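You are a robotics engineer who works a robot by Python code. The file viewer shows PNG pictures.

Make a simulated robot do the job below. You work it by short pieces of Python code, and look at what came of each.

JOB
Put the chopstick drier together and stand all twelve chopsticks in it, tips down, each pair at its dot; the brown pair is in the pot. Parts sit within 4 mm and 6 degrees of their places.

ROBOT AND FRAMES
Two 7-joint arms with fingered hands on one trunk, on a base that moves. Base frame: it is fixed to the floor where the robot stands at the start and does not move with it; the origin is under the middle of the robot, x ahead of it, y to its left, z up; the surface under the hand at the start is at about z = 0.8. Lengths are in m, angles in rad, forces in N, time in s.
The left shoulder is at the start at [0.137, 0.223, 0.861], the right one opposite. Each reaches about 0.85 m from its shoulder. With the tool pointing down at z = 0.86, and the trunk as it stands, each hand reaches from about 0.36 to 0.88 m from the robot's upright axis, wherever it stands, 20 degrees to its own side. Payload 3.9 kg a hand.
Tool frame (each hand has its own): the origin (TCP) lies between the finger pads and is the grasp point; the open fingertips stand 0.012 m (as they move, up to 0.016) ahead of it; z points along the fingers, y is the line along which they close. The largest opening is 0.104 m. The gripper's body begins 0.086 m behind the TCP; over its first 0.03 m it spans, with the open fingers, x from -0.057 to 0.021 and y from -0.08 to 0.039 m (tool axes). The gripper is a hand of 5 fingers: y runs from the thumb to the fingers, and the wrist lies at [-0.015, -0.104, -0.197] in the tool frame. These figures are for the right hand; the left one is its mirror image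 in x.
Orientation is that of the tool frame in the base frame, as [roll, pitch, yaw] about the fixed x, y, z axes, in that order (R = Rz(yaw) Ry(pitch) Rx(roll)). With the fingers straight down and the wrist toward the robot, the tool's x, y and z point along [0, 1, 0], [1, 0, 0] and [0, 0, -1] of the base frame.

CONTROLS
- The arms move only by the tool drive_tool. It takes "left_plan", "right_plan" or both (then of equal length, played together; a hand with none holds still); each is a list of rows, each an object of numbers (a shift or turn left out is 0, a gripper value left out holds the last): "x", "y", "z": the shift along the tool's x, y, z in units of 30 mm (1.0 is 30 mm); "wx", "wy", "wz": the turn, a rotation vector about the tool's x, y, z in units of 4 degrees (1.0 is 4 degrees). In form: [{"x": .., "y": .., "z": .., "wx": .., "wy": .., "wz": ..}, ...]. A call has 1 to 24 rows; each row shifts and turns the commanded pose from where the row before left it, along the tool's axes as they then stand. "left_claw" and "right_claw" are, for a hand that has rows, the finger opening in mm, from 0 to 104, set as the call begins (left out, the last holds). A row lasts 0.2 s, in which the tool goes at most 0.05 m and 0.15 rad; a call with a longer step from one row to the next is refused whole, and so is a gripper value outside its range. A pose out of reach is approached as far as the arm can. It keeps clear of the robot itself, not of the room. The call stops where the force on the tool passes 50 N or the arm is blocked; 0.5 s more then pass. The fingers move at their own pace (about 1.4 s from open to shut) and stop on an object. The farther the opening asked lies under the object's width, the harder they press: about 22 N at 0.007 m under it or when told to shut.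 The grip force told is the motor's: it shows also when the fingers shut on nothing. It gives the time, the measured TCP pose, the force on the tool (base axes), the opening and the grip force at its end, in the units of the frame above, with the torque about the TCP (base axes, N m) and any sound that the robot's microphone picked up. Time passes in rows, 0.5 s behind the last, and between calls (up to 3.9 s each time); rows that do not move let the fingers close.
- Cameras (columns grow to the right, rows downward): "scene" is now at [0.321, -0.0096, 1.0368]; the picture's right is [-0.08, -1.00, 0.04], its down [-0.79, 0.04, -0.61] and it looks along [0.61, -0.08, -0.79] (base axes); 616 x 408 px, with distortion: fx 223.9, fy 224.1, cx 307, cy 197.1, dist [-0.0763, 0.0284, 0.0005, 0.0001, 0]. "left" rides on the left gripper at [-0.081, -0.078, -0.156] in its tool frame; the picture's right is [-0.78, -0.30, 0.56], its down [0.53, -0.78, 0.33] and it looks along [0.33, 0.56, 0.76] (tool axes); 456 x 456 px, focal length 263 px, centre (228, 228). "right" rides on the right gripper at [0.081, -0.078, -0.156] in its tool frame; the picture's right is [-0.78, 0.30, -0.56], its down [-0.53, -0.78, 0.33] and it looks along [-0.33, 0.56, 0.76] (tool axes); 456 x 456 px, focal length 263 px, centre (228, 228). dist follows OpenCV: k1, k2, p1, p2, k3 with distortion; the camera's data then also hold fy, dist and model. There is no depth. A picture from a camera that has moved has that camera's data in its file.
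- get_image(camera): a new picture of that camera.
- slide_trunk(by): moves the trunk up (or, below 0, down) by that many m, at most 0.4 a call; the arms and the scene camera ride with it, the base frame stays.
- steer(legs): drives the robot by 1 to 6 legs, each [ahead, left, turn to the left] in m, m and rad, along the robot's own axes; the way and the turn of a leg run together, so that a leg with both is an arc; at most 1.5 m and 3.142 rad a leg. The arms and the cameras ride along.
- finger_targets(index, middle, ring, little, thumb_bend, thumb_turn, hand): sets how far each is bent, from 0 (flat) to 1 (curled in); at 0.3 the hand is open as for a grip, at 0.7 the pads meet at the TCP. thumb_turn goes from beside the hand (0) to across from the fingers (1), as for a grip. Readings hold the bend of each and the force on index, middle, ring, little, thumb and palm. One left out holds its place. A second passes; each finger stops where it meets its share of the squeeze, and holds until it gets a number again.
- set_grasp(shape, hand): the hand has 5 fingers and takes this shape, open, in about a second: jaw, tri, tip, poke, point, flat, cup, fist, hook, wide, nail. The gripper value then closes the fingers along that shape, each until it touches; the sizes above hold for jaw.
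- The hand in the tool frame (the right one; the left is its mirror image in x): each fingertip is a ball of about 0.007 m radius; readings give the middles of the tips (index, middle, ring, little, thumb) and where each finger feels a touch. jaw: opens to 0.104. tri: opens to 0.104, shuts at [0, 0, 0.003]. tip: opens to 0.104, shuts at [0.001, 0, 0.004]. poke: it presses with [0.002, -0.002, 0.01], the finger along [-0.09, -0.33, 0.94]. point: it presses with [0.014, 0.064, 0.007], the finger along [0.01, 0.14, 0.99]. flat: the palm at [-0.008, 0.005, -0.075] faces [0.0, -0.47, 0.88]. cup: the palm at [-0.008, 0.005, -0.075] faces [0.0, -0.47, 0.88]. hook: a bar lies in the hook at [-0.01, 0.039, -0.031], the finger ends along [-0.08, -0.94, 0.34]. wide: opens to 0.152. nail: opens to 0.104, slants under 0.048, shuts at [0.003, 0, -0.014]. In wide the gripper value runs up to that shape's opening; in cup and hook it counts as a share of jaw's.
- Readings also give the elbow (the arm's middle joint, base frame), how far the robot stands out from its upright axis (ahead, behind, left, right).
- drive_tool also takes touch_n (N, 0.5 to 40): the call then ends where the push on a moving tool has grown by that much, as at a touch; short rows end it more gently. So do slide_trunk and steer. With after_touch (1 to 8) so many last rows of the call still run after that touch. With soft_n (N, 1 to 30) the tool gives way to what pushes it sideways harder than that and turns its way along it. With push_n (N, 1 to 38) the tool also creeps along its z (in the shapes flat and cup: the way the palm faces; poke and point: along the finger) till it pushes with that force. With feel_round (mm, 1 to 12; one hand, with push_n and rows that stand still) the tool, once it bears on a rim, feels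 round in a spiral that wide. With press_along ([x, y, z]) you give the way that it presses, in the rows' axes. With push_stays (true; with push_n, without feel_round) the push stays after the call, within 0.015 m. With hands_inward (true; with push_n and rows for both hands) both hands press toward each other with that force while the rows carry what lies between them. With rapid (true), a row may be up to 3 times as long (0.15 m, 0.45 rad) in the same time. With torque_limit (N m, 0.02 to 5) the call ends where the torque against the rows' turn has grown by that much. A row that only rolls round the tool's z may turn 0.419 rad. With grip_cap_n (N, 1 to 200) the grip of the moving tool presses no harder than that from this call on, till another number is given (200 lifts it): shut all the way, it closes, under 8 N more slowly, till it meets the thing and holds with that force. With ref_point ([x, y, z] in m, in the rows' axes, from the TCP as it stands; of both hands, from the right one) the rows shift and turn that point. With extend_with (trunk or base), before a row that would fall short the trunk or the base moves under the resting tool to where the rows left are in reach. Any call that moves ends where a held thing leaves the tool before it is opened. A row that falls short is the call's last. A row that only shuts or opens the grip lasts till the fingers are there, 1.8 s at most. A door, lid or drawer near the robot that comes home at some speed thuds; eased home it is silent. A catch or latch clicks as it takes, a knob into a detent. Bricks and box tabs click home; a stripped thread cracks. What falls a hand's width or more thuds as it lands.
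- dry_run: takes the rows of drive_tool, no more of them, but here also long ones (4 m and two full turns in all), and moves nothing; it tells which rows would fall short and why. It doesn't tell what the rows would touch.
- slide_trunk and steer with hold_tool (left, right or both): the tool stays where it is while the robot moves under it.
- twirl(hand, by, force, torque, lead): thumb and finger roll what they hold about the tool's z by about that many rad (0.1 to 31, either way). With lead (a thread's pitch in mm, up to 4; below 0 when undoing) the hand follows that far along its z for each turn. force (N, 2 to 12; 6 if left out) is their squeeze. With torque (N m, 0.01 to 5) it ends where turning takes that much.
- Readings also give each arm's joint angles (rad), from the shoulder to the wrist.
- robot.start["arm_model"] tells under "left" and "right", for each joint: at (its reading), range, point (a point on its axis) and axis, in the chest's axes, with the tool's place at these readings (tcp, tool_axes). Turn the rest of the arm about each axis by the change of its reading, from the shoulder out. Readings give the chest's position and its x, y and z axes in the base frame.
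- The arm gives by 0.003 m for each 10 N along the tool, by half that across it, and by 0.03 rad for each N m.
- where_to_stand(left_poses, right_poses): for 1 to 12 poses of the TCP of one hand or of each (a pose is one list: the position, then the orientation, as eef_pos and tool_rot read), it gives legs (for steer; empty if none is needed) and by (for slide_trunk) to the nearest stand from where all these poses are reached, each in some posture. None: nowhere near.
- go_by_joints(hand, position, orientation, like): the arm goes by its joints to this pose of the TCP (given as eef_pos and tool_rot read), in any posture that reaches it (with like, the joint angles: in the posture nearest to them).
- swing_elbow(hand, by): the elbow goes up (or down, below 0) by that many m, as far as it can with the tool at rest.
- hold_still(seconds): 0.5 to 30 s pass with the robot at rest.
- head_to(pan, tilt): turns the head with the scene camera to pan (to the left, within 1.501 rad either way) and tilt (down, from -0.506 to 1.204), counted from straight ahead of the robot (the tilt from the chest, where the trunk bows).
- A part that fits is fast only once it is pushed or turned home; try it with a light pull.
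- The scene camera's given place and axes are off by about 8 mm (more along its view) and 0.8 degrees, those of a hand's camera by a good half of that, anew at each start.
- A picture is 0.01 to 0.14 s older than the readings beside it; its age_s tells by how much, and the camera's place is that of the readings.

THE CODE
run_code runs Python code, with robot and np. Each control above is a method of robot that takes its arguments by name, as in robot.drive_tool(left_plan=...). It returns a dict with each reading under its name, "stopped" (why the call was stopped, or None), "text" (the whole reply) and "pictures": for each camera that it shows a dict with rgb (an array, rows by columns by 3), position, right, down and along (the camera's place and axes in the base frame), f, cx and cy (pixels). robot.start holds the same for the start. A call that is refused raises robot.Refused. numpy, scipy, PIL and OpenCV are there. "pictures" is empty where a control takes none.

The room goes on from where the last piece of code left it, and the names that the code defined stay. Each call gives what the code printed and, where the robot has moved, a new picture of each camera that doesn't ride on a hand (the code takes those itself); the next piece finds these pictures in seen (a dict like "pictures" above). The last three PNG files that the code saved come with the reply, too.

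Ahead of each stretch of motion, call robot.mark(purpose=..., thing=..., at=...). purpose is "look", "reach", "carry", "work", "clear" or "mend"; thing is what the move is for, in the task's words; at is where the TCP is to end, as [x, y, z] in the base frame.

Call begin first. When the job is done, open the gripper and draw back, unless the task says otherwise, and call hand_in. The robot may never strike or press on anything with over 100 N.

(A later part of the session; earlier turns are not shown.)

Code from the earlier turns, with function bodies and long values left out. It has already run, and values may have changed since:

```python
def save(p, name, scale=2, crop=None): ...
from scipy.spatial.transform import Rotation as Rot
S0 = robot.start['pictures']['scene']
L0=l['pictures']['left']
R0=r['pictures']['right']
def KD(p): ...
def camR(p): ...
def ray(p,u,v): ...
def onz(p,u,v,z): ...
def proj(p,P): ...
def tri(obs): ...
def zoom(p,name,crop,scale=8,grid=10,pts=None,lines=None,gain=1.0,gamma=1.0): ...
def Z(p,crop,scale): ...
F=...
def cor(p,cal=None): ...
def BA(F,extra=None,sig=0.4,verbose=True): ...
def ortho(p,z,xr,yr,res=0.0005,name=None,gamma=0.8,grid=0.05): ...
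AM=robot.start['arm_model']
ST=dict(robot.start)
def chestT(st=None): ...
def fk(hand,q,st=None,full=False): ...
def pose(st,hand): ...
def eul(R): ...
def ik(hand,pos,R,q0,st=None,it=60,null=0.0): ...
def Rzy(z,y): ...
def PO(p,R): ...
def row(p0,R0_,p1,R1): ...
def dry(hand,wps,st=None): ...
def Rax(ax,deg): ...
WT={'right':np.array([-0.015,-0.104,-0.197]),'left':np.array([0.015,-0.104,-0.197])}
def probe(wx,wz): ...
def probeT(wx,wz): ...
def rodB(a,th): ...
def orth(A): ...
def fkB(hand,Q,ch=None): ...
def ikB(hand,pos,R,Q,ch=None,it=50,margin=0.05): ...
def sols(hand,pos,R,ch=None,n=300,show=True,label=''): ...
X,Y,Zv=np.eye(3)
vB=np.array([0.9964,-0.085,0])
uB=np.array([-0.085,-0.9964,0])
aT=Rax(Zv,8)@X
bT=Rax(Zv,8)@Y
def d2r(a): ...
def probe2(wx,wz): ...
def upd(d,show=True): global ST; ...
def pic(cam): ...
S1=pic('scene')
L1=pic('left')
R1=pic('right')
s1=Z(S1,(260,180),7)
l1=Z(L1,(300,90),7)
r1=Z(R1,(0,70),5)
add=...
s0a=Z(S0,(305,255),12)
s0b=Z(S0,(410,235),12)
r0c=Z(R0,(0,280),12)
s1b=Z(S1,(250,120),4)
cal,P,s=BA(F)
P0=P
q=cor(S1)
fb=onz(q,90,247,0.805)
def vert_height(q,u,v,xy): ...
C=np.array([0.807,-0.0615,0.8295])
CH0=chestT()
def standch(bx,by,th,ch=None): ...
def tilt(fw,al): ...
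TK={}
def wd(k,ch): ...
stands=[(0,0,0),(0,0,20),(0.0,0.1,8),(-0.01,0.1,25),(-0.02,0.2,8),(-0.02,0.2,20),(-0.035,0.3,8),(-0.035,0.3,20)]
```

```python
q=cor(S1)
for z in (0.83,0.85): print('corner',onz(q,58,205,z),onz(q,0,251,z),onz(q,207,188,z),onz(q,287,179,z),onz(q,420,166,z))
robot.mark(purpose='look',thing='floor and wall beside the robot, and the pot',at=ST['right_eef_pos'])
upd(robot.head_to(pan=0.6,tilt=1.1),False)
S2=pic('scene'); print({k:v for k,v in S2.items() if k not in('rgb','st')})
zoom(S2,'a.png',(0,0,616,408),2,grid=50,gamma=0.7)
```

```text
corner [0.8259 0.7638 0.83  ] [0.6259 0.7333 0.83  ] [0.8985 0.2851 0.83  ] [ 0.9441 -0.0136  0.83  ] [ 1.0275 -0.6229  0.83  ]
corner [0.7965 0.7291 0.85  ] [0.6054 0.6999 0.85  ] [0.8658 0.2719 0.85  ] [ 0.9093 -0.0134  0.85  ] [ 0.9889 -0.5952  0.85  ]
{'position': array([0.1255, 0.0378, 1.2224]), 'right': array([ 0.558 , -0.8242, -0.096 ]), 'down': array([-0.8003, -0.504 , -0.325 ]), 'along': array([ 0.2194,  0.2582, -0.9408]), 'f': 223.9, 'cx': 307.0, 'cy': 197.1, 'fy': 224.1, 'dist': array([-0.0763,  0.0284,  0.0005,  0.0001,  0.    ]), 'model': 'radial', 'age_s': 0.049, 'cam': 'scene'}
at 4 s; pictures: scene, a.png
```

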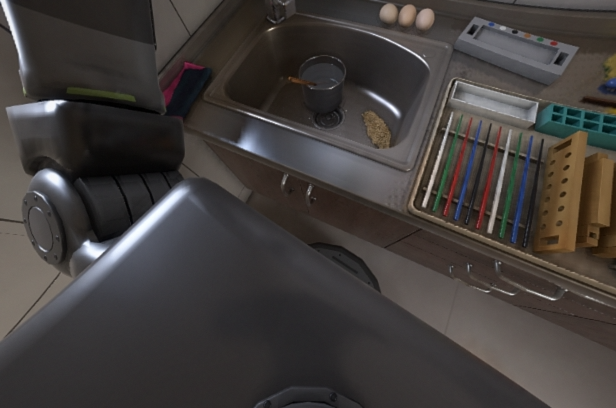

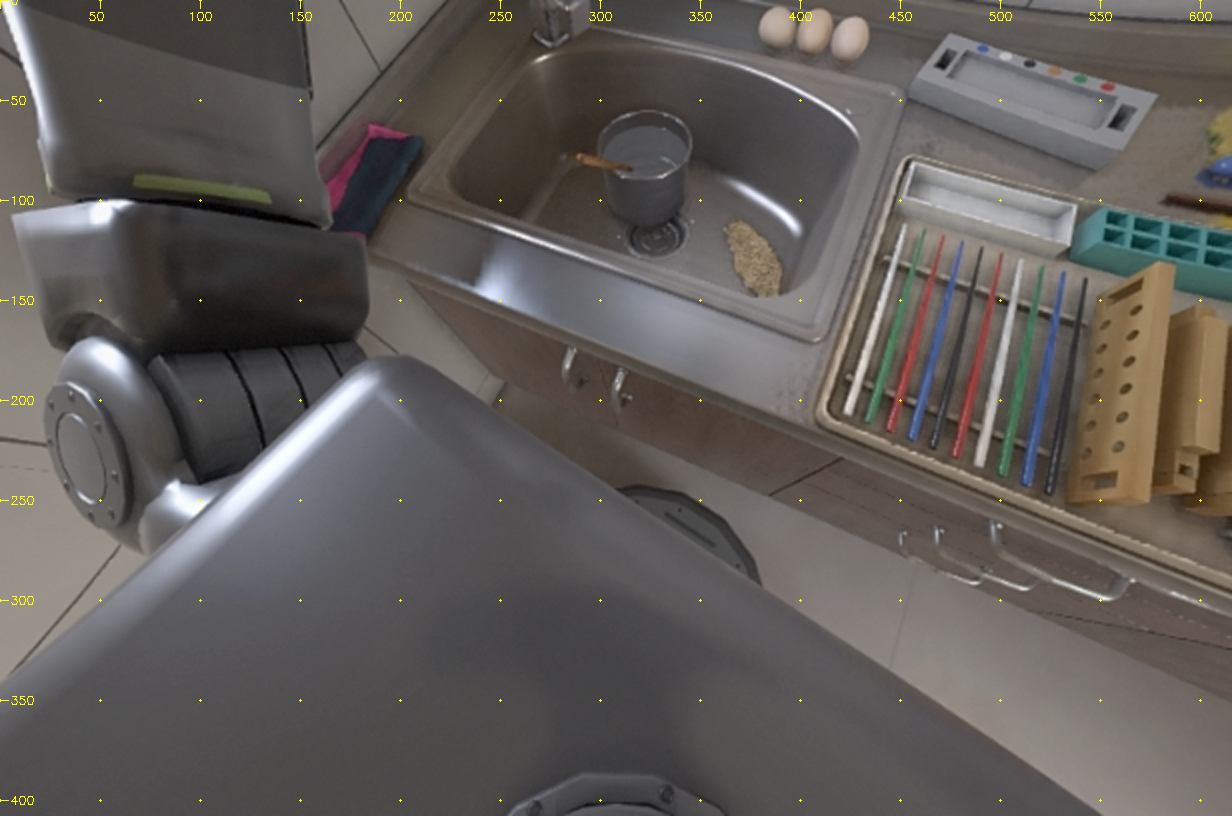

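```python
q=cor(S2)
for z in (0.1,0.2,0.3):
    print(z,[onz(q,u,v,z).round(3).tolist()[:2] for u,v in [(310,243),(322,242),(345,247),(365,260),(377,277),(381,292)]])
print('door line top',tri([(cor(S1),333.5,381),(cor(S2),421,229)]))
print('handle1 L',tri([(cor(S1),414,355),(cor(S2),498,262)]))
print('handle1 R',tri([(cor(S1),459,348),(cor(S2),559,298)]))
print('handle2 L',tri([(cor(S1),397,365),(cor(S2),469,264)]))
print('handle3 L',tri([(cor(S1),388,377),(cor(S2),451,266)]))
print('tap base',tri([(cor(S1),90,249),(cor(S2),275,23)]))
print('stick end',tri([(cor(S1),125,300),(cor(S2),289,79)]))
print('side wall floor',onz(q,245,200,0.0),onz(q,245,200,0.1),'counter left end',onz(q,184,126,0.8),onz(q,160,75,0.85))
print('sink doors handles',onz(q,284,180,0.7),onz(q,309,192,0.7))
zoom(S2,'a.png',(170,0,400,230),6,gamma=0.7)
```

```text
0.1 [[0.204, 0.189], [0.241, 0.142], [0.282, 0.033], [0.281, -0.079], [0.243, -0.165], [0.195, -0.213]]
0.2 [[0.197, 0.176], [0.231, 0.132], [0.268, 0.033], [0.267, -0.069], [0.233, -0.148], [0.188, -0.191]]
0.3 [[0.19, 0.162], [0.22, 0.123], [0.254, 0.033], [0.253, -0.059], [0.222, -0.13], [0.182, -0.169]]
door line top (array([ 0.3027, -0.0803,  0.7627]), [array([-0.7, -0.5]), array([0.3, 0.7])])
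handle1 L (array([ 0.3574, -0.2892,  0.6766]), [array([-3.3, -1.4]), array([2.4, 3. ])])
handle1 R (array([ 0.3612, -0.4238,  0.6623]), [array([-0.8, -0.4]), array([0.7, 0.9])])
handle2 L (array([ 0.4  , -0.333,  0.457]), [array([-0.2, -0.1]), array([0.1, 0.2])])
handle3 L (array([ 0.3991, -0.332 ,  0.3454]), [array([0.2, 0.2]), array([-0.1, -0.2])])
tap base (array([0.6202, 0.5257, 0.8196]), [array([1.3, 0.6]), array([-0.7, -1.1])])
stick end (array([0.4948, 0.3909, 0.772 ]), [array([-0.5, -0.2]), array([0.3, 0.4])])
side wall floor [0.2101 0.6717 0.    ] [0.2029 0.6198 0.1   ] counter left end [0.2197 0.5199 0.8   ] [0.2899 0.6423 0.85  ]
sink doors handles [0.259  0.2542 0.7   ] [0.2657 0.1798 0.7   ]
at 4 s; pictures: a.png
```

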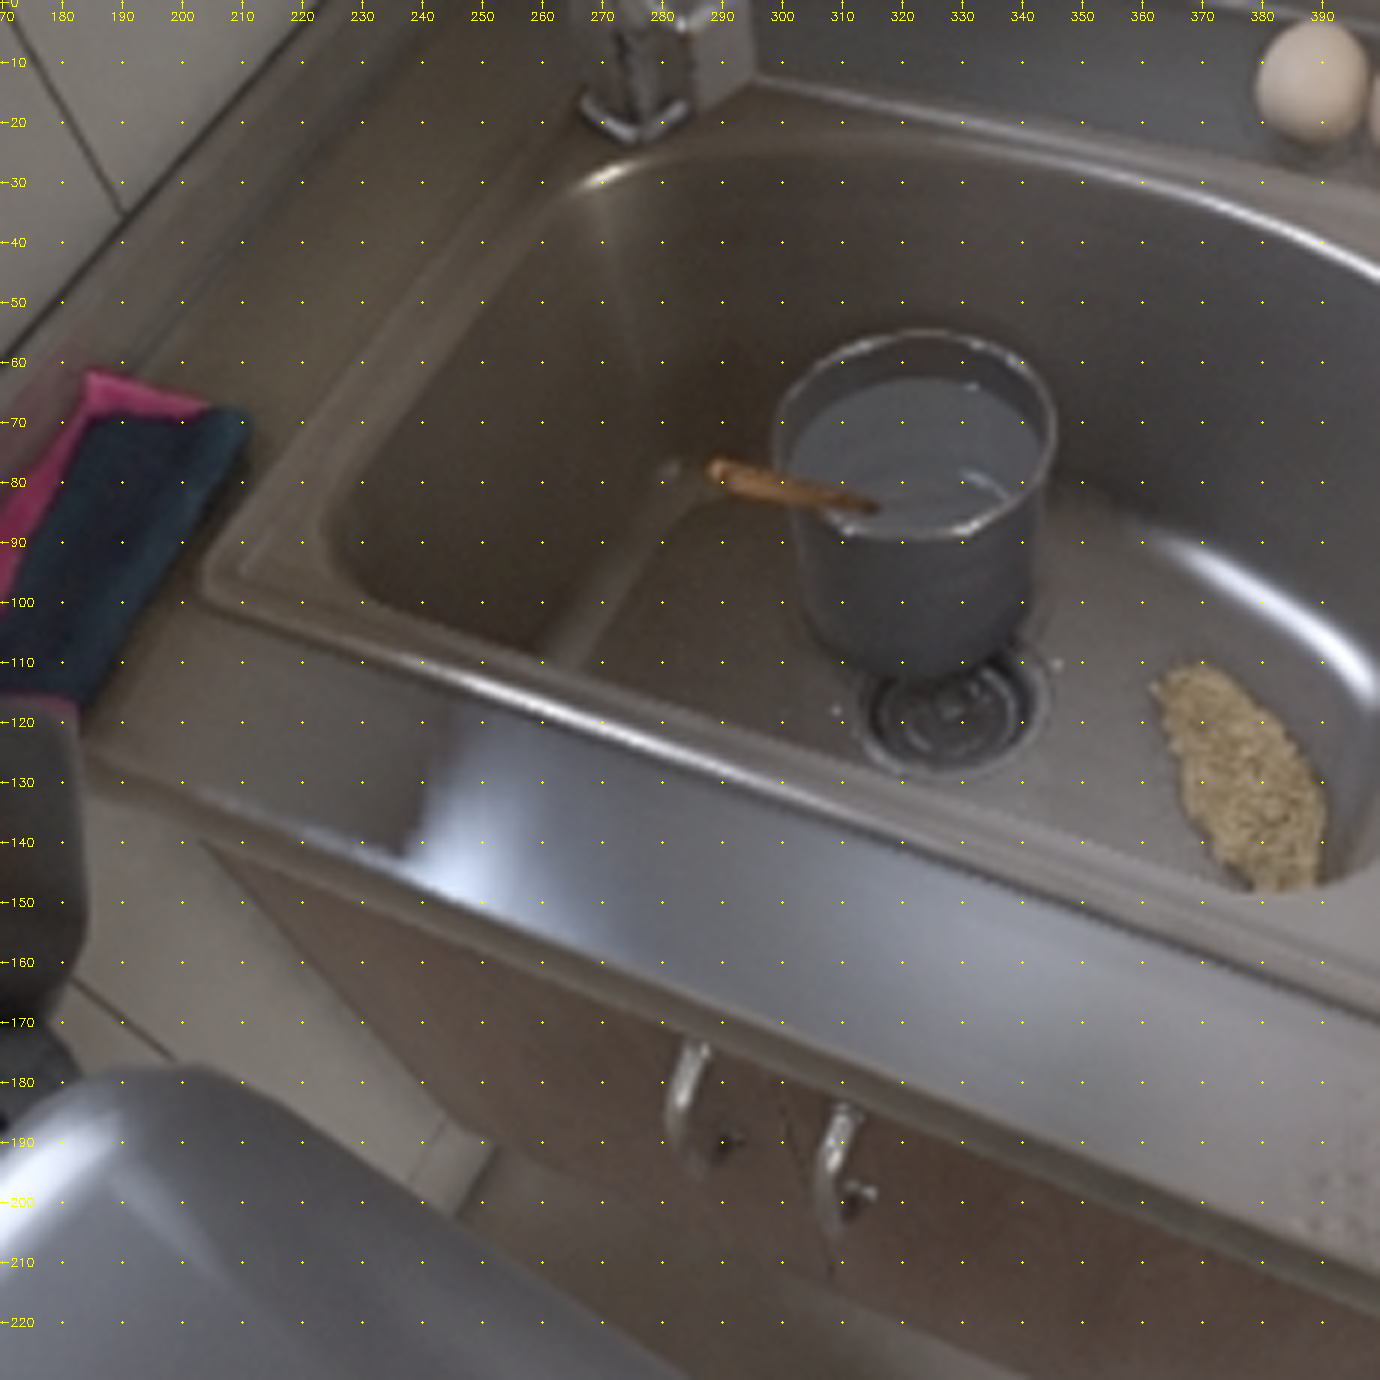

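```python
robot.mark(purpose='reach',thing='drip tray of the chopstick drier',at=[0.497,-0.002,1.205])
d=upd(robot.steer(legs=[[0.008,0.06,0.436]]))
d=upd(robot.head_to(pan=-0.92,tilt=0.58),False)
S3=pic('scene');L3=pic('left');R3=pic('right')
pts=np.array(list(P0.values()))
zoom(cor(S3),'a.png',(0,0,616,408),2,grid=50,gamma=0.7,pts=pts)
zoom(cor(R3),'b.png',(0,0,456,456),3,grid=50,gamma=0.7,pts=pts)
zoom(cor(L3),'c.png',(0,0,456,456),2,grid=50,gamma=0.7,pts=pts)
```

```text
time: 6.1
left_eef_pos: [0.3887, 0.4102, 1.2547]
left_tool_rot: [-3.141, -0.001, 1.998]
left_force: [-0.2, 0.2, -0.3]
left_wrist_torque: [0.0, -0.02, 0.0]
left_opening: 0.1036
left_grasp_force: 0.0
left_shape: jaw
left_bend: [0.3, 0.3, 0.3, 0.3, 0.3, 0.97]
left_finger forces: [0.0, 0.1, 0.0, 0.1, 0.0, 0.0]
left_fingertips: [[-0.0067, 0.0577, 0.0021], [0.0112, 0.0585, 0.004], [0.0273, 0.0588, -0.0005], [0.0426, 0.0569, -0.0194], [0.0002, -0.059, 0.0016]]
left_joint angles: [2.332, 0.452, -1.072, 1.281, 1.374, -2.011, 0.773]
left_elbow: [0.1263, 0.5006, 1.227]
right_eef_pos: [0.494, -0.0091, 1.2074]
right_tool_rot: [-3.141, 0.0, 1.998]
right_force: [-0.5, 0.4, 0.6]
right_wrist_torque: [0.03, 0.04, -0.01]
right_opening: 0.1036
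right_grasp_force: 0.1
right_shape: jaw
right_bend: [0.3, 0.3, 0.3, 0.3, 0.3, 0.97]
right_finger forces: [0.0, 0.1, 0.1, 0.0, 0.1, 0.0]
right_fingertips: [[0.0055, 0.0573, 0.0038], [-0.0113, 0.0586, 0.0036], [-0.0282, 0.0588, 0.0], [-0.0432, 0.0567, -0.0196], [0.0007, -0.0597, 0.0022]]
right_joint angles: [0.141, 2.4, 0.67, 1.703, 2.173, -1.332, 0.592]
right_elbow: [0.2473, -0.3031, 1.2974]
trunk travel left (down, up): [-0.174, 0.217]
robot x, y, heading: [-0.0069, 0.0613, 0.428]
stands out: [0.579, 0.424, 0.43, 0.516]
chest position: [0.0137, 0.0663, 1.056]
chest axes: [[0.8976, 0.4073, -0.1688], [-0.4132, 0.9107, 0.0003], [0.1538, 0.0695, 0.9856]]
head pan, tilt: [0.602, 1.098]
at 8 s; pictures: scene, a.png, b.png, c.png
```

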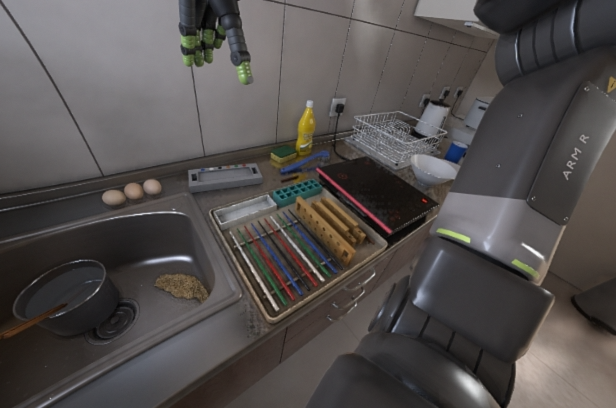

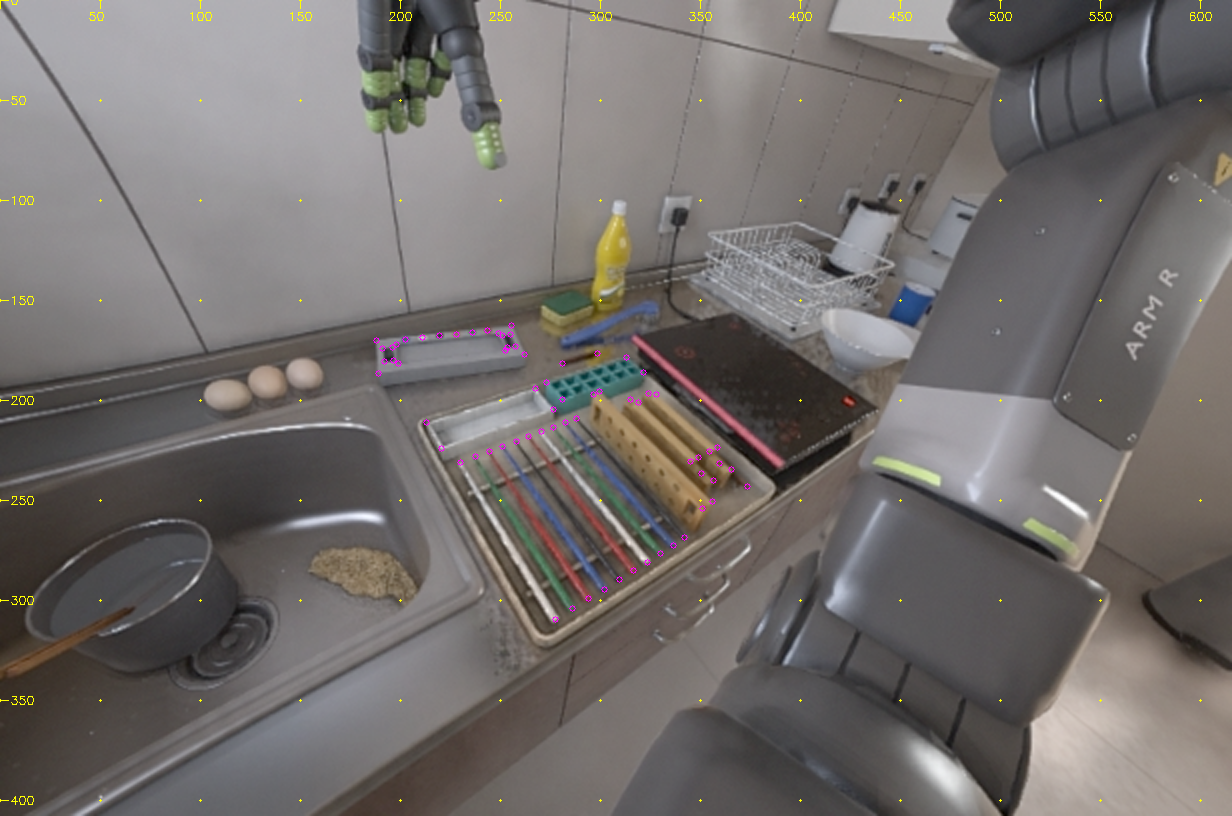

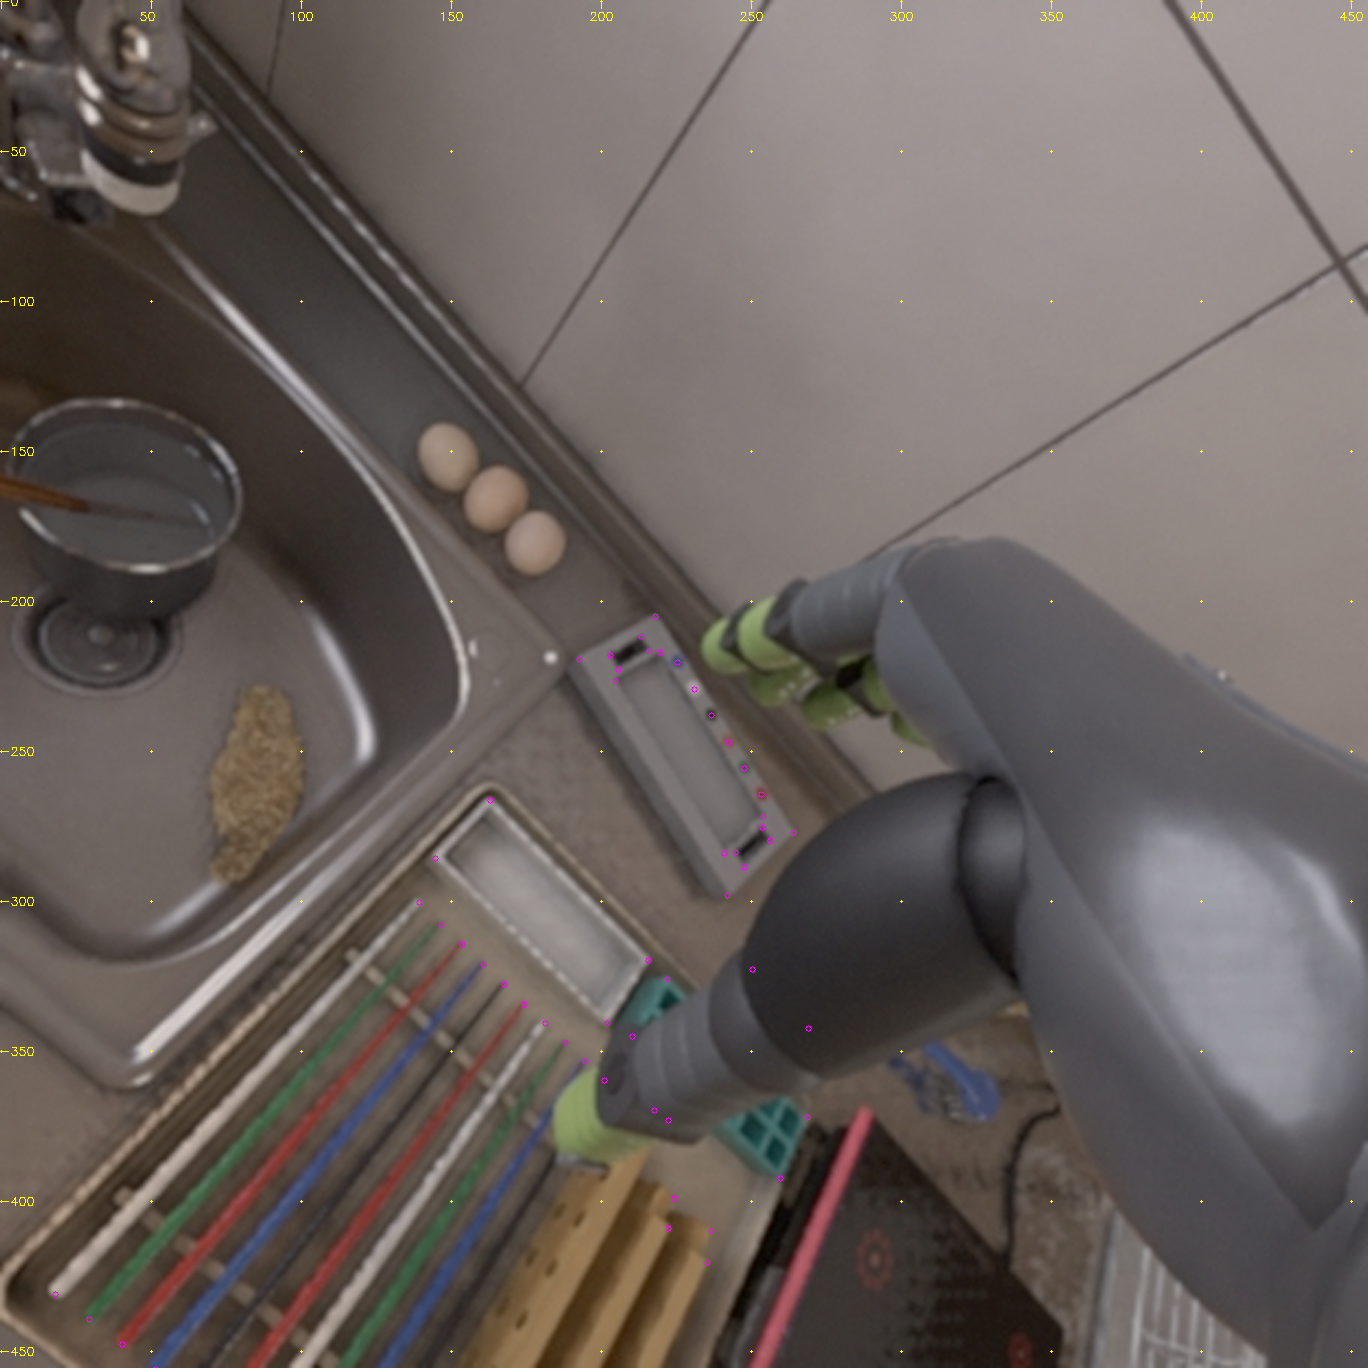

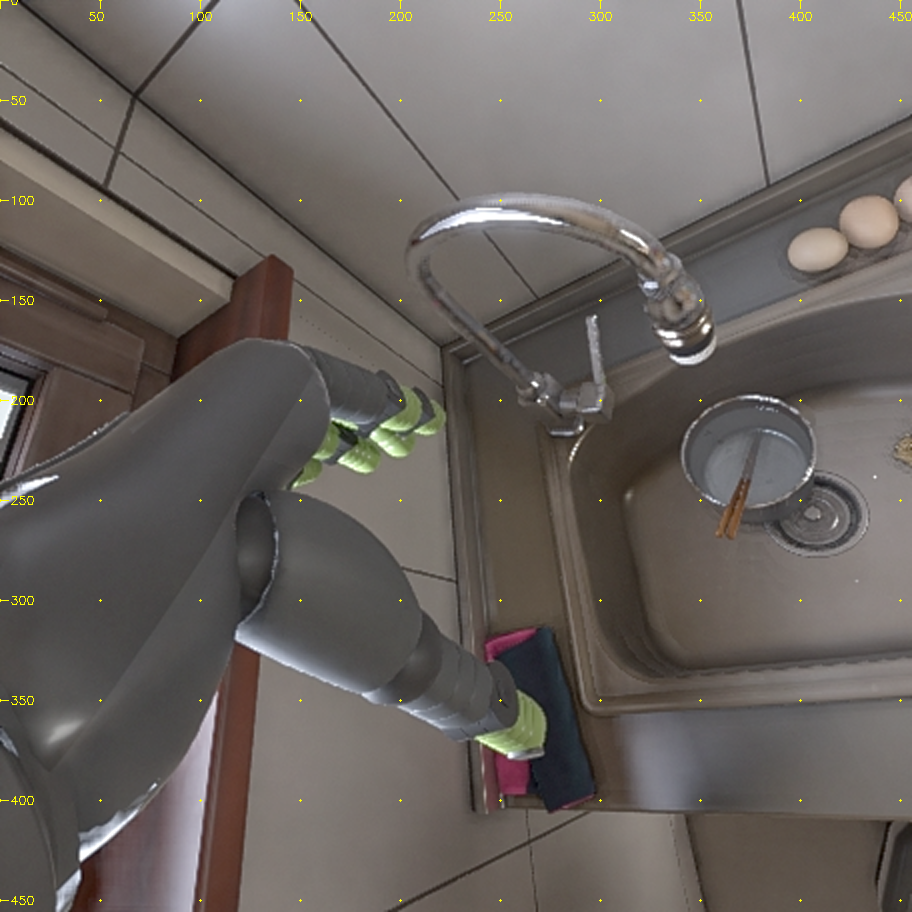

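```python
print('spout',tri([(cor(S1),118,197),(cor(L3),346,176),(cor(R3),46,64)]))
print('neck',tri([(cor(S1),96,153),(cor(L3),330,133)]))
def pick_sol(hand,p,R,ez=1.05,ch=None):
    Q,pts=sols(hand,p,R,ch,n=400,show=False); out={}
    for b in (1,-1):
        m=(Q[:,1]<1.57)&(np.sign(Q[:,5])==b)&(Q[:,2]<0.3 if hand=='right' else True)
        if m.any():
            i=np.argmin(np.abs(pts[m,3,2]-ez)); out[b]=(Q[m][i],pts[m][i,3])
    return out
al=20
for psi in (20,40):
  for sg in (1,):
    f=Rax(Zv,psi)@X; TK['stick place %d psi%d'%(sg,psi)]=(C+0.30*Zv,Rzy(tilt(f,90-al),sg*np.cross(f,Zv)))
for k,(p,R) in TK.items():
    if k.startswith('peg') and k.endswith(' 0'): continue
    o=pick_sol('right',p,R)
    print('%-20s'%k,' | '.join('%s e%s'%(np.array2string(v[0],precision=2),np.array2string(v[1],precision=2)) for b,v in o.items()))
```

```text
spout (array([0.5992, 0.3602, 0.9972]), [array([1.4, 0.5]), array([-0.1, -2. ]), array([-3.4, -1.4])])
neck (array([0.6018, 0.3586, 1.1026]), [array([ 0.7, -0.6]), array([-0.5,  1.2])])
tray pick            [ 1.89  1.32 -1.83  1.98 -2.16  1.11 -2.02] e[ 0.36 -0.36  1.06] | [ 1.76  1.33 -1.68  1.98  0.97 -1.14  1.1 ] e[ 0.36 -0.37  1.05]
tray place           [ 1.74  0.83 -1.55  1.05 -2.04  1.13 -2.31] e[ 0.45 -0.23  1.05] | [ 1.77  0.83 -1.61  1.05  1.13 -1.11  0.84] e[ 0.45 -0.23  1.06]
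grid pick            
post pick 1 0        
postR 1 0            [ 1.97  0.79 -2.44  1.52 -2.79  1.69  0.68] e[ 0.45 -0.23  1.09] | [ 1.82  0.89 -2.17  1.52  0.18 -1.73 -2.6 ] e[ 0.44 -0.25  1.06]
postL 1 0            [ 1.78  0.28 -2.24  1.03 -2.62  1.75  0.54] e[ 0.46 -0.06  1.05] | [ 1.78  0.28 -2.24  1.03  0.52 -1.75 -2.6 ] e[ 0.46 -0.06  1.05]
stickL 1 0           
stickR 1 0           
post pick 1 25       
postR 1 25           [ 1.76  0.98 -1.8   1.55 -2.74  1.69 -0.01] e[ 0.43 -0.28  1.05] | [ 1.45  0.98 -1.35  1.55  0.2  -1.74  2.95] e[ 0.42 -0.28  1.  ]
postL 1 25           [ 1.81  0.38 -1.93  1.07 -2.51  1.74  0.07] e[ 0.47 -0.09  1.06] | [ 1.94  0.31 -2.25  1.07  0.91 -1.62 -2.95] e[ 0.46 -0.07  1.1 ]
stickL 1 25          
stickR 1 25          
pegL 1 25            [ 1.71 -0.03 -0.01  0.39  2.35  1.85 -1.14] e[0.43 0.02 1.06] | [ 1.7  -0.05  0.07  0.4  -0.87 -1.84  1.99] e[0.43 0.03 1.06]
pegR 1 25            [ 1.86  0.83 -1.45  1.15 -2.36  1.96 -0.83] e[ 0.45 -0.23  1.08] | [ 1.87  0.83 -1.48  1.15  0.8  -1.95  2.32] e[ 0.45 -0.23  1.08]
plate pick 1         
post pick -1 0       
postR -1 0           [ 1.98  1.41 -2.22  1.6   1.68  0.41 -1.64] e[ 0.33 -0.39  1.05] | [ 1.85  1.42 -2.06  1.6  -1.48 -0.38  1.49] e[ 0.33 -0.39  1.05]
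postL -1 0           [ 1.8   0.96 -2.03  1.57  2.5   0.6  -2.37] e[ 0.43 -0.27  1.05] | [ 1.77  0.97 -1.98  1.57 -0.63 -0.59  0.74] e[ 0.43 -0.28  1.05]
stickL -1 0          [ 1.88  0.75 -1.86  2.45 -1.39  1.96  0.44] e[ 0.45 -0.21  1.08] | [ 1.88  0.75 -1.86  2.45  1.75 -1.96 -2.7 ] e[ 0.45 -0.21  1.08]
stickR -1 0          
post pick -1 25      
postR -1 25          [ 1.78  1.43 -1.72  1.54 -1.29  0.25  1.56] e[ 0.33 -0.39  1.05] | [ 1.82  1.43 -1.77  1.54  1.86 -0.24 -1.59] e[ 0.33 -0.39  1.05]
postL -1 25          [ 1.73  1.   -1.66  1.52 -2.46  0.41  2.81] e[ 0.43 -0.28  1.05] | [ 1.78  0.99 -1.74  1.52  0.65 -0.39 -0.27] e[ 0.43 -0.28  1.05]
stickL -1 25         
stickR -1 25         
pegL -1 25           [ 1.7   0.72 -1.04  0.96 -1.63  1.25  2.11] e[ 0.46 -0.2   1.05] | [ 1.7   0.72 -1.04  0.96  1.51 -1.25 -1.03] e[ 0.46 -0.2   1.05]
pegR -1 25           [ 1.7   1.1  -1.07  0.99 -1.37  1.35  1.81] e[ 0.41 -0.31  1.05] | [ 1.69  1.09 -1.04  0.99  1.75 -1.36 -1.33] e[ 0.41 -0.31  1.05]
plate pick -1        
plate place          [ 1.7   0.99 -1.46  1.61 -2.44  1.28  1.23] e[ 0.43 -0.28  1.04] | [ 1.74  0.99 -1.51  1.61  0.71 -1.27 -1.89] e[ 0.43 -0.28  1.05]
stick place 1 psi20  [ 1.76  0.91 -1.17  1.54 -2.81  1.51 -0.67] e[ 0.44 -0.26  1.06] | [ 1.69  0.89 -1.06  1.54  0.28 -1.53  2.43] e[ 0.44 -0.25  1.05]
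stick place 1 psi40  [ 1.61  1.05 -0.96  1.57 -2.59  1.16 -0.95] e[ 0.41 -0.3   1.04] | [ 1.63  1.06 -0.99  1.57  0.56 -1.15  2.2 ] e[ 0.41 -0.3   1.04]
at 8 s; pictures: none, as the robot has not moved
```

```python
def family(hand,p,R,ch=None,b=-1,n=500,step=0.05):
    Q,pts=sols(hand,p,R,ch,n=n,show=False)
    m=(np.sign(Q[:,5])==b)&(Q[:,1]<1.6)
    Q=Q[m];E=pts[m,3]; o=np.argsort(E[:,2]); last=-1
    for i in o:
        if E[i,2]-last>step: print('      ',np.array2string(Q[i],precision=2),np.array2string(E[i],precision=2)); last=E[i,2]
for k in ['tray pick','grid pick','post pick 1 0','post pick 1 25','post pick -1 0','post pick -1 25','plate pick 1','plate pick -1','stickL 1 0','stickR 1 0','stickR 1 25']:
    print(k); family('right',*TK[k])
```

```text
tray pick
       [ 0.69  0.22  0.33  1.98  0.08 -1.9  -0.05] [ 0.33 -0.12  0.78]
       [ 0.96 -0.24  0.73  1.98 -0.43 -1.8  -0.63] [0.33 0.04 0.83]
       [ 0.65  0.96 -0.23  1.98  0.71 -1.58  0.71] [ 0.35 -0.32  0.89]
       [ 0.82  1.17 -0.55  1.98  0.84 -1.41  0.87] [ 0.35 -0.35  0.95]
       [ 1.2   1.29 -1.04  1.98  0.92 -1.27  1.  ] [ 0.36 -0.36  1.  ]
       [ 1.94  1.32 -1.89  1.98  0.99 -1.1   1.13] [ 0.36 -0.36  1.06]
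       [ 2.44  1.2  -2.5   1.98  1.04 -0.93  1.25] [ 0.36 -0.35  1.12]
       [ 2.25 -0.35  2.26  1.98 -1.06 -0.81 -1.62] [0.35 0.08 1.19]
       [ 2.42 -0.18  2.49  1.98 -1.05 -0.58 -1.82] [0.36 0.03 1.24]
grid pick
       [ 0.71  0.46  0.71  1.74  0.28 -1.85 -0.39] [ 0.35 -0.2   0.81]
       [ 1.09  0.15  1.04  1.74 -0.28 -1.86 -0.92] [ 0.41 -0.07  0.86]
       [ 0.16  1.13  0.37  1.74  0.99 -1.35  0.27] [ 0.28 -0.39  0.92]
       [-0.04  1.3   0.39  1.74  1.11 -1.18  0.37] [ 0.27 -0.41  0.97]
       [-0.61  1.47  0.78  1.74  1.23 -0.99  0.46] [ 0.27 -0.42  1.03]
       [ 1.97  0.04  1.86  1.74 -1.08 -1.22 -1.66] [ 0.44 -0.02  1.12]
       [ 2.28  0.18  2.14  1.74 -1.28 -0.89 -1.81] [ 0.42 -0.07  1.2 ]
       [ 2.58  0.42  2.4   1.74 -1.52 -0.49 -1.92] [ 0.39 -0.17  1.26]
post pick 1 0
       [-0.32  1.09  0.99  1.66  1.85 -1.96 -1.33] [ 0.21 -0.42  0.92]
       [-0.8   1.19  1.21  1.66  2.03 -1.73 -1.42] [ 0.19 -0.44  0.99]
       [ 2.57  0.52  2.05  1.66 -2.34 -1.43 -2.95] [ 0.39 -0.21  1.25]
post pick 1 25
       [-0.18  0.78  1.19  1.89  1.68 -1.96 -1.55] [ 0.18 -0.37  0.84]
       [-0.53  0.87  1.25  1.89  1.84 -1.7  -1.61] [ 0.14 -0.41  0.89]
       [-0.82  0.92  1.32  1.89  1.97 -1.5  -1.67] [ 0.12 -0.43  0.94]
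       [-1.1   0.96  1.41  1.89  2.1  -1.34 -1.76] [ 0.11 -0.44  1.  ]
       [ 2.07  0.41  1.74  1.89 -1.68 -1.96  2.61] [ 0.45 -0.14  1.14]
       [ 2.27  0.45  1.8   1.89 -1.8  -1.76  2.65] [ 0.43 -0.16  1.19]
       [ 2.76  0.58  1.92  1.89 -2.13 -1.32  2.83] [ 0.35 -0.24  1.27]
post pick -1 0
       [ 0.81  0.05  0.82  2.27 -1.1  -1.96  0.18] [ 0.34 -0.06  0.8 ]
       [ 1.08 -0.16  1.02  2.27 -1.27 -1.62  0.04] [0.37 0.02 0.86]
       [ 1.26 -0.25  1.17  2.27 -1.35 -1.41 -0.01] [0.38 0.06 0.91]
       [ 1.46 -0.31  1.34  2.27 -1.42 -1.21 -0.05] [0.38 0.08 0.97]
       [ 1.8  -0.34  1.63  2.27 -1.53 -0.86 -0.09] [0.39 0.09 1.07]
       [ 1.98 -0.31  1.79  2.27 -1.61 -0.67 -0.09] [0.39 0.08 1.12]
       [ 2.16 -0.26  1.94  2.27 -1.7  -0.48 -0.06] [0.38 0.06 1.17]
       [ 2.39 -0.15  2.13  2.27 -2.02 -0.22  0.16] [0.37 0.02 1.24]
       [ 2.64  0.05  2.33  2.27  2.12 -0.19  2.2 ] [ 0.35 -0.06  1.3 ]
post pick -1 25
plate pick 1
       [-0.03  1.02  0.76  1.81  1.79 -1.96 -1.12] [ 0.24 -0.39  0.89]
       [-0.34  1.16  0.86  1.81  1.92 -1.75 -1.18] [ 0.22 -0.42  0.94]
       [-0.77  1.26  1.11  1.81  2.05 -1.57 -1.26] [ 0.21 -0.44  0.99]
       [ 2.51  0.34  2.12  1.81 -2.2  -1.41 -2.95] [ 0.4  -0.14  1.25]
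plate pick -1
       [ 0.83 -0.13  0.65  2.28 -1.27 -1.96  0.29] [ 0.32 -0.01  0.8 ]
       [ 1.02 -0.33  0.85  2.28 -1.4  -1.67  0.22] [0.33 0.06 0.85]
       [ 2.41 -0.35  2.26  2.28 -2.43 -0.3   0.75] [0.33 0.07 1.23]
       [ 2.6  -0.17  2.46  2.28  2.72 -0.25  1.81] [0.33 0.01 1.29]
stickL 1 0
stickR 1 0
       [-0.34  0.79  1.02  2.16  1.81 -1.96 -1.07] [ 0.15 -0.38  0.85]
       [-0.6   0.89  1.09  2.16  1.89 -1.75 -1.13] [ 0.13 -0.42  0.9 ]
       [-0.87  0.96  1.19  2.16  1.97 -1.57 -1.2 ] [ 0.12 -0.44  0.96]
       [ 1.85  0.1   1.74  2.16 -1.81 -1.96  2.73] [ 0.45 -0.04  1.08]
       [ 2.04  0.15  1.85  2.16 -1.89 -1.75  2.79] [ 0.45 -0.05  1.14]
       [ 2.22  0.2   1.93  2.16 -1.98 -1.56  2.86] [ 0.43 -0.08  1.19]
       [ 2.88  0.52  2.14  2.16 -2.48 -0.96 -2.95] [ 0.33 -0.23  1.3 ]
stickR 1 25
       [-0.27  0.47  1.23  2.34  1.69 -1.96 -1.41] [ 0.1  -0.32  0.79]
       [-0.56  0.56  1.24  2.34  1.77 -1.67 -1.46] [ 0.06 -0.37  0.84]
       [-0.9   0.65  1.28  2.34  1.89 -1.36 -1.54] [ 0.03 -0.41  0.92]
       [ 1.95  0.28  1.81  2.34 -1.69 -1.96  2.25] [ 0.46 -0.09  1.11]
       [ 2.26  0.36  1.87  2.34 -1.79 -1.63  2.3 ] [ 0.43 -0.13  1.2 ]
       [ 2.6   0.46  1.91  2.34 -1.91 -1.3   2.4 ] [ 0.38 -0.19  1.26]
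at 8 s; pictures: none, as the robot has not moved
```

```python
def family(hand,p,R,ch=None,b=-1,n=500,step=0.04,j3max=1.45,zr=(0.84,1.2)):
    Q,pts=sols(hand,p,R,ch,n=n,show=False)
    Rc,tc=ch or chestT(); sh=Rc@np.array(AM[hand]['point'][1])+tc
    W=np.array(p)+R@WT[hand]
    side=np.cross(W-sh,pts[:,3]-sh)[:,2]*(1 if hand=='left' else -1)
    m=(np.sign(Q[:,5])==b)&(Q[:,1]<1.6)&(side>0)&(pts[:,3,2]>zr[0])&(pts[:,3,2]<zr[1])
    Q=Q[m];E=pts[m,3]; o=np.argsort(E[:,2]); last=-1
    for i in o:
        if E[i,2]-last>step: print('      ',np.array2string(Q[i],precision=2),np.array2string(E[i],precision=2)); last=E[i,2]
    return Q[o],E[o]
for k in ['tray pick','tray place','grid pick','post pick 1 25','postR 1 25','postL 1 25','plate pick 1','plate place','stickR 1 25','stick place 1 psi40','pegL -1 25','pegR -1 25','pegR 1 25']:
    print(k); family('right',*TK[k],b=1)
```

```text
tray pick
       [ 0.61  0.79 -0.07  1.98 -2.55  1.69 -2.58] [ 0.34 -0.28  0.85]
       [ 0.65  0.96 -0.23  1.98 -2.43  1.58 -2.44] [ 0.35 -0.32  0.89]
       [ 0.75  1.11 -0.43  1.98 -2.34  1.46 -2.32] [ 0.35 -0.34  0.93]
       [ 1.01  1.25 -0.8   1.98 -2.26  1.33 -2.19] [ 0.35 -0.36  0.98]
       [ 1.42  1.32 -1.29  1.98 -2.2   1.21 -2.1 ] [ 0.36 -0.37  1.02]
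       [ 1.97  1.31 -1.92  1.98 -2.15  1.09 -2.01] [ 0.36 -0.36  1.07]
       [ 2.36  1.23 -2.4   1.98 -2.11  0.97 -1.92] [ 0.36 -0.36  1.11]
tray place
       [ 1.25  0.55 -0.32  1.05 -2.81  1.46 -2.71] [ 0.44 -0.16  0.93]
       [ 1.42  0.75 -0.87  1.05 -2.42  1.33 -2.48] [ 0.45 -0.21  0.98]
       [ 1.66  0.83 -1.39  1.05 -2.13  1.18 -2.34] [ 0.45 -0.23  1.03]
       [ 1.98  0.8  -2.03  1.05 -1.78  0.95 -2.24] [ 0.45 -0.23  1.1 ]
       [ 2.15  0.7  -2.43  1.05 -1.51  0.78 -2.23] [ 0.44 -0.2   1.14]
grid pick
       [ 0.26  1.02  0.4   1.74 -2.24  1.45 -2.95] [ 0.29 -0.37  0.89]
       [ 0.13  1.17  0.37  1.74 -2.12  1.31 -2.85] [ 0.28 -0.39  0.93]
       [-0.07  1.33  0.4   1.74 -2.01  1.15 -2.76] [ 0.27 -0.41  0.98]
       [-0.51  1.46  0.69  1.74 -1.92  1.   -2.69] [ 0.27 -0.42  1.02]
post pick 1 25
       [-0.18  0.78  1.19  1.89 -1.46  1.96  1.59] [ 0.18 -0.37  0.84]
       [-0.46  0.86  1.23  1.89 -1.33  1.74  1.55] [ 0.14 -0.4   0.88]
       [-0.72  0.91  1.3   1.89 -1.21  1.56  1.49] [ 0.12 -0.43  0.93]
       [-1.03  0.95  1.39  1.89 -1.07  1.38  1.41] [ 0.11 -0.44  0.98]
postR 1 25
       [ 0.86  0.52 -0.2   1.55  2.59  1.62 -0.86] [ 0.38 -0.18  0.84]
       [ 1.66  0.99 -1.64  1.55 -2.81  1.71 -0.07] [ 0.43 -0.28  1.03]
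       [ 1.93  0.95 -2.04  1.55 -2.63  1.64  0.09] [ 0.43 -0.27  1.08]
       [ 2.18  0.82 -2.45  1.55 -2.42  1.52  0.26] [ 0.43 -0.24  1.13]
postL 1 25
       [ 1.12 -0.07 -0.09  1.07  2.02  1.51 -0.78] [0.38 0.01 0.88]
       [ 1.26  0.26 -0.76  1.07  2.69  1.79 -0.51] [ 0.43 -0.07  0.92]
       [ 1.64  0.41 -1.59  1.07 -2.81  1.81 -0.08] [ 0.47 -0.1   1.02]
       [ 1.8   0.39 -1.91  1.07 -2.53  1.74  0.06] [ 0.47 -0.09  1.06]
       [ 1.95  0.3  -2.26  1.07 -2.22  1.62  0.19] [ 0.46 -0.07  1.1 ]
plate pick 1
       [-0.03  1.02  0.76  1.81 -1.36  1.96  2.02] [ 0.24 -0.39  0.89]
       [-0.32  1.15  0.85  1.81 -1.23  1.76  1.97] [ 0.23 -0.42  0.94]
       [-0.64  1.24  1.03  1.81 -1.13  1.62  1.9 ] [ 0.22 -0.43  0.98]
       [-1.06  1.29  1.31  1.81 -1.02  1.49  1.84] [ 0.21 -0.44  1.02]
plate place
       [ 1.12  0.73 -0.53  1.61 -2.81  1.52  0.8 ] [ 0.42 -0.23  0.92]
       [ 1.26  0.86 -0.8   1.61 -2.67  1.45  0.97] [ 0.43 -0.25  0.96]
       [ 1.56  0.97 -1.25  1.61 -2.5   1.33  1.16] [ 0.43 -0.28  1.02]
       [ 1.92  0.98 -1.77  1.61 -2.36  1.19  1.33] [ 0.43 -0.28  1.08]
       [ 2.15  0.93 -2.1   1.61 -2.28  1.08  1.44] [ 0.42 -0.27  1.12]
       [ 2.36  0.82 -2.45  1.61 -2.18  0.93  1.58] [ 0.42 -0.25  1.17]
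stickR 1 25
       [-0.57  0.56  1.24  2.34 -1.36  1.66  1.68] [ 0.06 -0.37  0.85]
       [-0.79  0.62  1.26  2.34 -1.29  1.46  1.63] [ 0.04 -0.39  0.9 ]
       [-1.03  0.68  1.3   2.34 -1.21  1.26  1.56] [ 0.03 -0.42  0.96]
stick place 1 psi40
       [ 1.28  0.78 -0.33  1.57 -2.81  1.31 -1.3 ] [ 0.43 -0.24  0.96]
       [ 1.5   1.   -0.78  1.57 -2.64  1.2  -1.03] [ 0.42 -0.29  1.02]
       [ 1.77  1.09 -1.19  1.57 -2.54  1.1  -0.87] [ 0.41 -0.31  1.06]
       [ 2.26  1.1  -1.87  1.57 -2.43  0.96 -0.65] [ 0.39 -0.32  1.13]
       [ 2.66  0.96 -2.48  1.57 -2.35  0.77 -0.39] [ 0.37 -0.3   1.2 ]
pegL -1 25
       [ 1.46  0.38 -0.08  0.96 -2.42  1.64  1.92] [ 0.46 -0.11  0.98]
       [ 1.6   0.66 -0.78  0.96 -1.82  1.35  2.1 ] [ 0.46 -0.18  1.03]
       [ 1.79  0.75 -1.24  0.96 -1.49  1.17  2.11] [ 0.46 -0.21  1.07]
       [ 2.13  0.73 -2.    0.96 -0.92  0.92  2.  ] [ 0.44 -0.21  1.14]
       [ 2.33  0.61 -2.52  0.96 -0.38  0.79  1.77] [ 0.43 -0.19  1.19]
pegR -1 25
       [ 1.37  0.69  0.12  0.99 -2.29  1.83  1.69] [ 0.45 -0.21  0.98]
       [ 1.5   1.01 -0.63  0.99 -1.63  1.5   1.82] [ 0.42 -0.29  1.02]
       [ 1.77  1.11 -1.19  0.99 -1.31  1.32  1.8 ] [ 0.4  -0.31  1.06]
       [ 2.14  1.12 -1.85  0.99 -0.97  1.16  1.72] [ 0.39 -0.32  1.11]
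       [ 2.41  1.04 -2.37  0.99 -0.64  1.04  1.6 ] [ 0.39 -0.31  1.15]
pegR 1 25
       [ 1.35  0.27  0.1   1.15  2.36  1.95 -1.65] [ 0.45 -0.08  0.95]
       [ 1.86  0.83 -1.45  1.15 -2.37  1.96 -0.84] [ 0.45 -0.23  1.08]
       [ 2.1   0.81 -1.9   1.15 -2.07  1.81 -0.72] [ 0.44 -0.23  1.13]
       [ 2.28  0.74 -2.27  1.15 -1.82  1.66 -0.66] [ 0.43 -0.22  1.17]
at 8 s; pictures: none, as the robot has not moved
```

```python
def ik1(hand,p,R,q0,ch=None,margin=0.03):
    Q,e,pts=ikB(hand,np.array(p,float),R,np.array([q0],float),ch,it=40,margin=margin); return Q[0],e[0],pts[0]
CAMT={'right':np.array([0.081,-0.078,-0.156]),'left':np.array([-0.081,-0.078,-0.156])}
def preview(hand,q0,q1,extra=None,n=9):
    Q=np.linspace(q0,q1,n); p,Rt,pts,_=fkB(hand,Q)
    for i in range(n):
        s='tcp %s z %s elb %s wr %s cam %s'%tuple(np.array2string(a,precision=2) for a in (p[i],Rt[i][:,2],pts[i,3],pts[i,5],p[i]+Rt[i]@CAMT[hand]))
        if extra is not None: s+=' obj '+' '.join(np.array2string(p[i]+Rt[i]@e,precision=2) for e in np.atleast_2d(extra))
        print(s)
def qnow(hand='right'): return np.array(ST[hand+'_joint angles'])
tc=(P0['tBL']+P0['tBR']+P0['tFR']+P0['tFL'])/4; print(tc)
e1=(P0['tBL']+P0['tFL']-P0['tBR']-P0['tFR']); print('yaw',np.degrees(np.arctan2(e1[1],e1[0]))-90)
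aT=Rax(Zv,8.2)@X; bT=Rax(Zv,8.2)@Y
pp=tc+0.085*Zv; Rp=Rzy(-Zv,aT)
q1,e,pts_=ik1('right',pp,Rp,[0.9,1.2,-0.6,1.9,0.85,-1.5,0.87]); print(q1,e,pts_[3])
preview('right',qnow(),q1)
```

```text
[ 0.6186 -0.0792  0.8296]
yaw 8.252481120130184
[ 1.0761  1.1454 -0.5355  1.9654  0.9676 -1.6243  0.8031] 3.2076997041696277e-16 [ 0.3743 -0.338   0.9742]
tcp [ 0.49 -0.01  1.21] z [ 0.  0. -1.] elb [ 0.25 -0.31  1.3 ] wr [ 0.4  -0.07  1.41] cam [0.39 0.03 1.36]
tcp [ 0.52 -0.09  1.19] z [ 0.02  0.03 -1.  ] elb [ 0.24 -0.35  1.26] wr [ 0.42 -0.14  1.38] cam [ 0.42 -0.04  1.35]
tcp [ 0.55 -0.16  1.16] z [ 0.02  0.06 -1.  ] elb [ 0.24 -0.38  1.22] wr [ 0.44 -0.2   1.35] cam [ 0.45 -0.1   1.31]
tcp [ 0.56 -0.2   1.11] z [ 0.    0.08 -1.  ] elb [ 0.25 -0.41  1.17] wr [ 0.46 -0.24  1.3 ] cam [ 0.48 -0.14  1.27]
tcp [ 0.58 -0.22  1.05] z [-0.03  0.09 -1.  ] elb [ 0.26 -0.42  1.12] wr [ 0.48 -0.25  1.25] cam [ 0.5  -0.15  1.22]
tcp [ 0.59 -0.21  1.  ] z [-0.05  0.09 -0.99] elb [ 0.28 -0.42  1.07] wr [ 0.5  -0.24  1.2 ] cam [ 0.52 -0.15  1.17]
tcp [ 0.6  -0.19  0.96] z [-0.07  0.07 -1.  ] elb [ 0.31 -0.4   1.03] wr [ 0.51 -0.22  1.16] cam [ 0.53 -0.12  1.13]
tcp [ 0.61 -0.14  0.93] z [-0.05  0.04 -1.  ] elb [ 0.34 -0.37  1.  ] wr [ 0.52 -0.17  1.13] cam [ 0.54 -0.07  1.09]
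tcp [ 0.62 -0.08  0.91] z [ 0.  0. -1.] elb [ 0.37 -0.34  0.97] wr [ 0.52 -0.11  1.11] cam [ 0.53 -0.01  1.07]
at 8 s; pictures: none, as the robot has not moved
```

```python
def gj(hand,p,R,like,show=False):
    d=robot.go_by_joints(hand=hand,position=[float(x) for x in p],orientation=[float(x) for x in eul(R)],like=[float(x) for x in like])
    upd(d,show); CMD[hand]=(np.array(p,float),R.copy()); brief(hand,d); return d
CMD={h:pose(ST,h) for h in('left','right')}
def brief(hand,d):
    p,R=pose(ST,hand); pc,Rc=CMD[hand]
    print('t',ST['time'],'stopped',d['stopped'],'pos',p,'err',(p-pc).round(4),'rot err',Rot.from_matrix(R@Rc.T).as_rotvec().round(3),'F',ST[hand+'_force'],'T',ST[hand+'_wrist_torque'],'open',ST[hand+'_opening'],'grip',ST[hand+'_grasp_force'])
    print('   q',ST[hand+'_joint angles'],'elbow',ST[hand+'_elbow'],'ff',ST[hand+'_finger forces'])
    known=('time','left_','right_','trunk travel','robot x','stands out','chest ','head pan')
    for ln in d['text'].split('\n'):
        if not ln.startswith(known): print('   >>',ln)
robot.mark(purpose='reach',thing='drip tray of the chopstick drier',at=[float(x) for x in tc])
d=gj('right',pp,Rp,q1,True)
S4=pic('scene');R4=pic('right')
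zoom(cor(R4),'b.png',(0,0,456,456),3,grid=50,gamma=0.7,pts=pts)
```

```text
time: 11.7
left_eef_pos: [0.3887, 0.4074, 1.2559]
left_tool_rot: [-3.141, -0.003, 1.998]
left_force: [0.4, 1.7, -0.1]
left_wrist_torque: [0.02, -0.01, -0.02]
left_opening: 0.1036
left_grasp_force: 0.0
left_shape: jaw
left_bend: [0.3, 0.3, 0.3, 0.3, 0.3, 0.97]
left_finger forces: [0.0, 0.1, 0.0, 0.1, 0.1, 0.1]
left_fingertips: [[-0.0067, 0.0577, 0.0021], [0.0112, 0.0585, 0.004], [0.0273, 0.0588, -0.0005], [0.0426, 0.0569, -0.0194], [0.0002, -0.059, 0.0016]]
left_joint angles: [2.332, 0.454, -1.07, 1.285, 1.374, -2.011, 0.775]
left_elbow: [0.1263, 0.5006, 1.227]
right_eef_pos: [0.6194, -0.0792, 0.9141]
right_tool_rot: [-3.135, 0.0, 1.713]
right_force: [-0.7, -0.4, 0.5]
right_wrist_torque: [-0.02, 0.03, 0.0]
right_opening: 0.1036
right_grasp_force: 0.1
right_shape: jaw
right_bend: [0.3, 0.3, 0.3, 0.3, 0.3, 0.97]
right_finger forces: [0.0, 0.0, 0.0, 0.1, 0.1, 0.0]
right_fingertips: [[0.0055, 0.0573, 0.0038], [-0.0113, 0.0586, 0.0036], [-0.0282, 0.0588, 0.0], [-0.0432, 0.0567, -0.0196], [0.0007, -0.0597, 0.0022]]
right_joint angles: [1.066, 1.143, -0.518, 1.97, 0.969, -1.637, 0.803]
right_elbow: [0.3769, -0.3363, 0.974]
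trunk travel left (down, up): [-0.174, 0.217]
robot x, y, heading: [-0.0069, 0.0614, 0.428]
stands out: [0.584, 0.424, 0.429, 0.596]
chest position: [0.0145, 0.0682, 1.0564]
chest axes: [[0.8975, 0.4074, -0.1687], [-0.4131, 0.9107, 0.0011], [0.1541, 0.0687, 0.9857]]
head pan, tilt: [-0.92, 0.578]
t 11.7 stopped None pos [ 0.6194 -0.0792  0.9141] err [ 0.0008 -0.     -0.0005] rot err [-0.001  0.007 -0.001] F [-0.7, -0.4, 0.5] T [-0.02, 0.03, 0.0] open 0.1036 grip 0.1
   q [1.066, 1.143, -0.518, 1.97, 0.969, -1.637, 0.803] elbow [0.3769, -0.3363, 0.974] ff [0.0, 0.0, 0.0, 0.1, 0.1, 0.0]
at 12 s; pictures: scene, b.png
```

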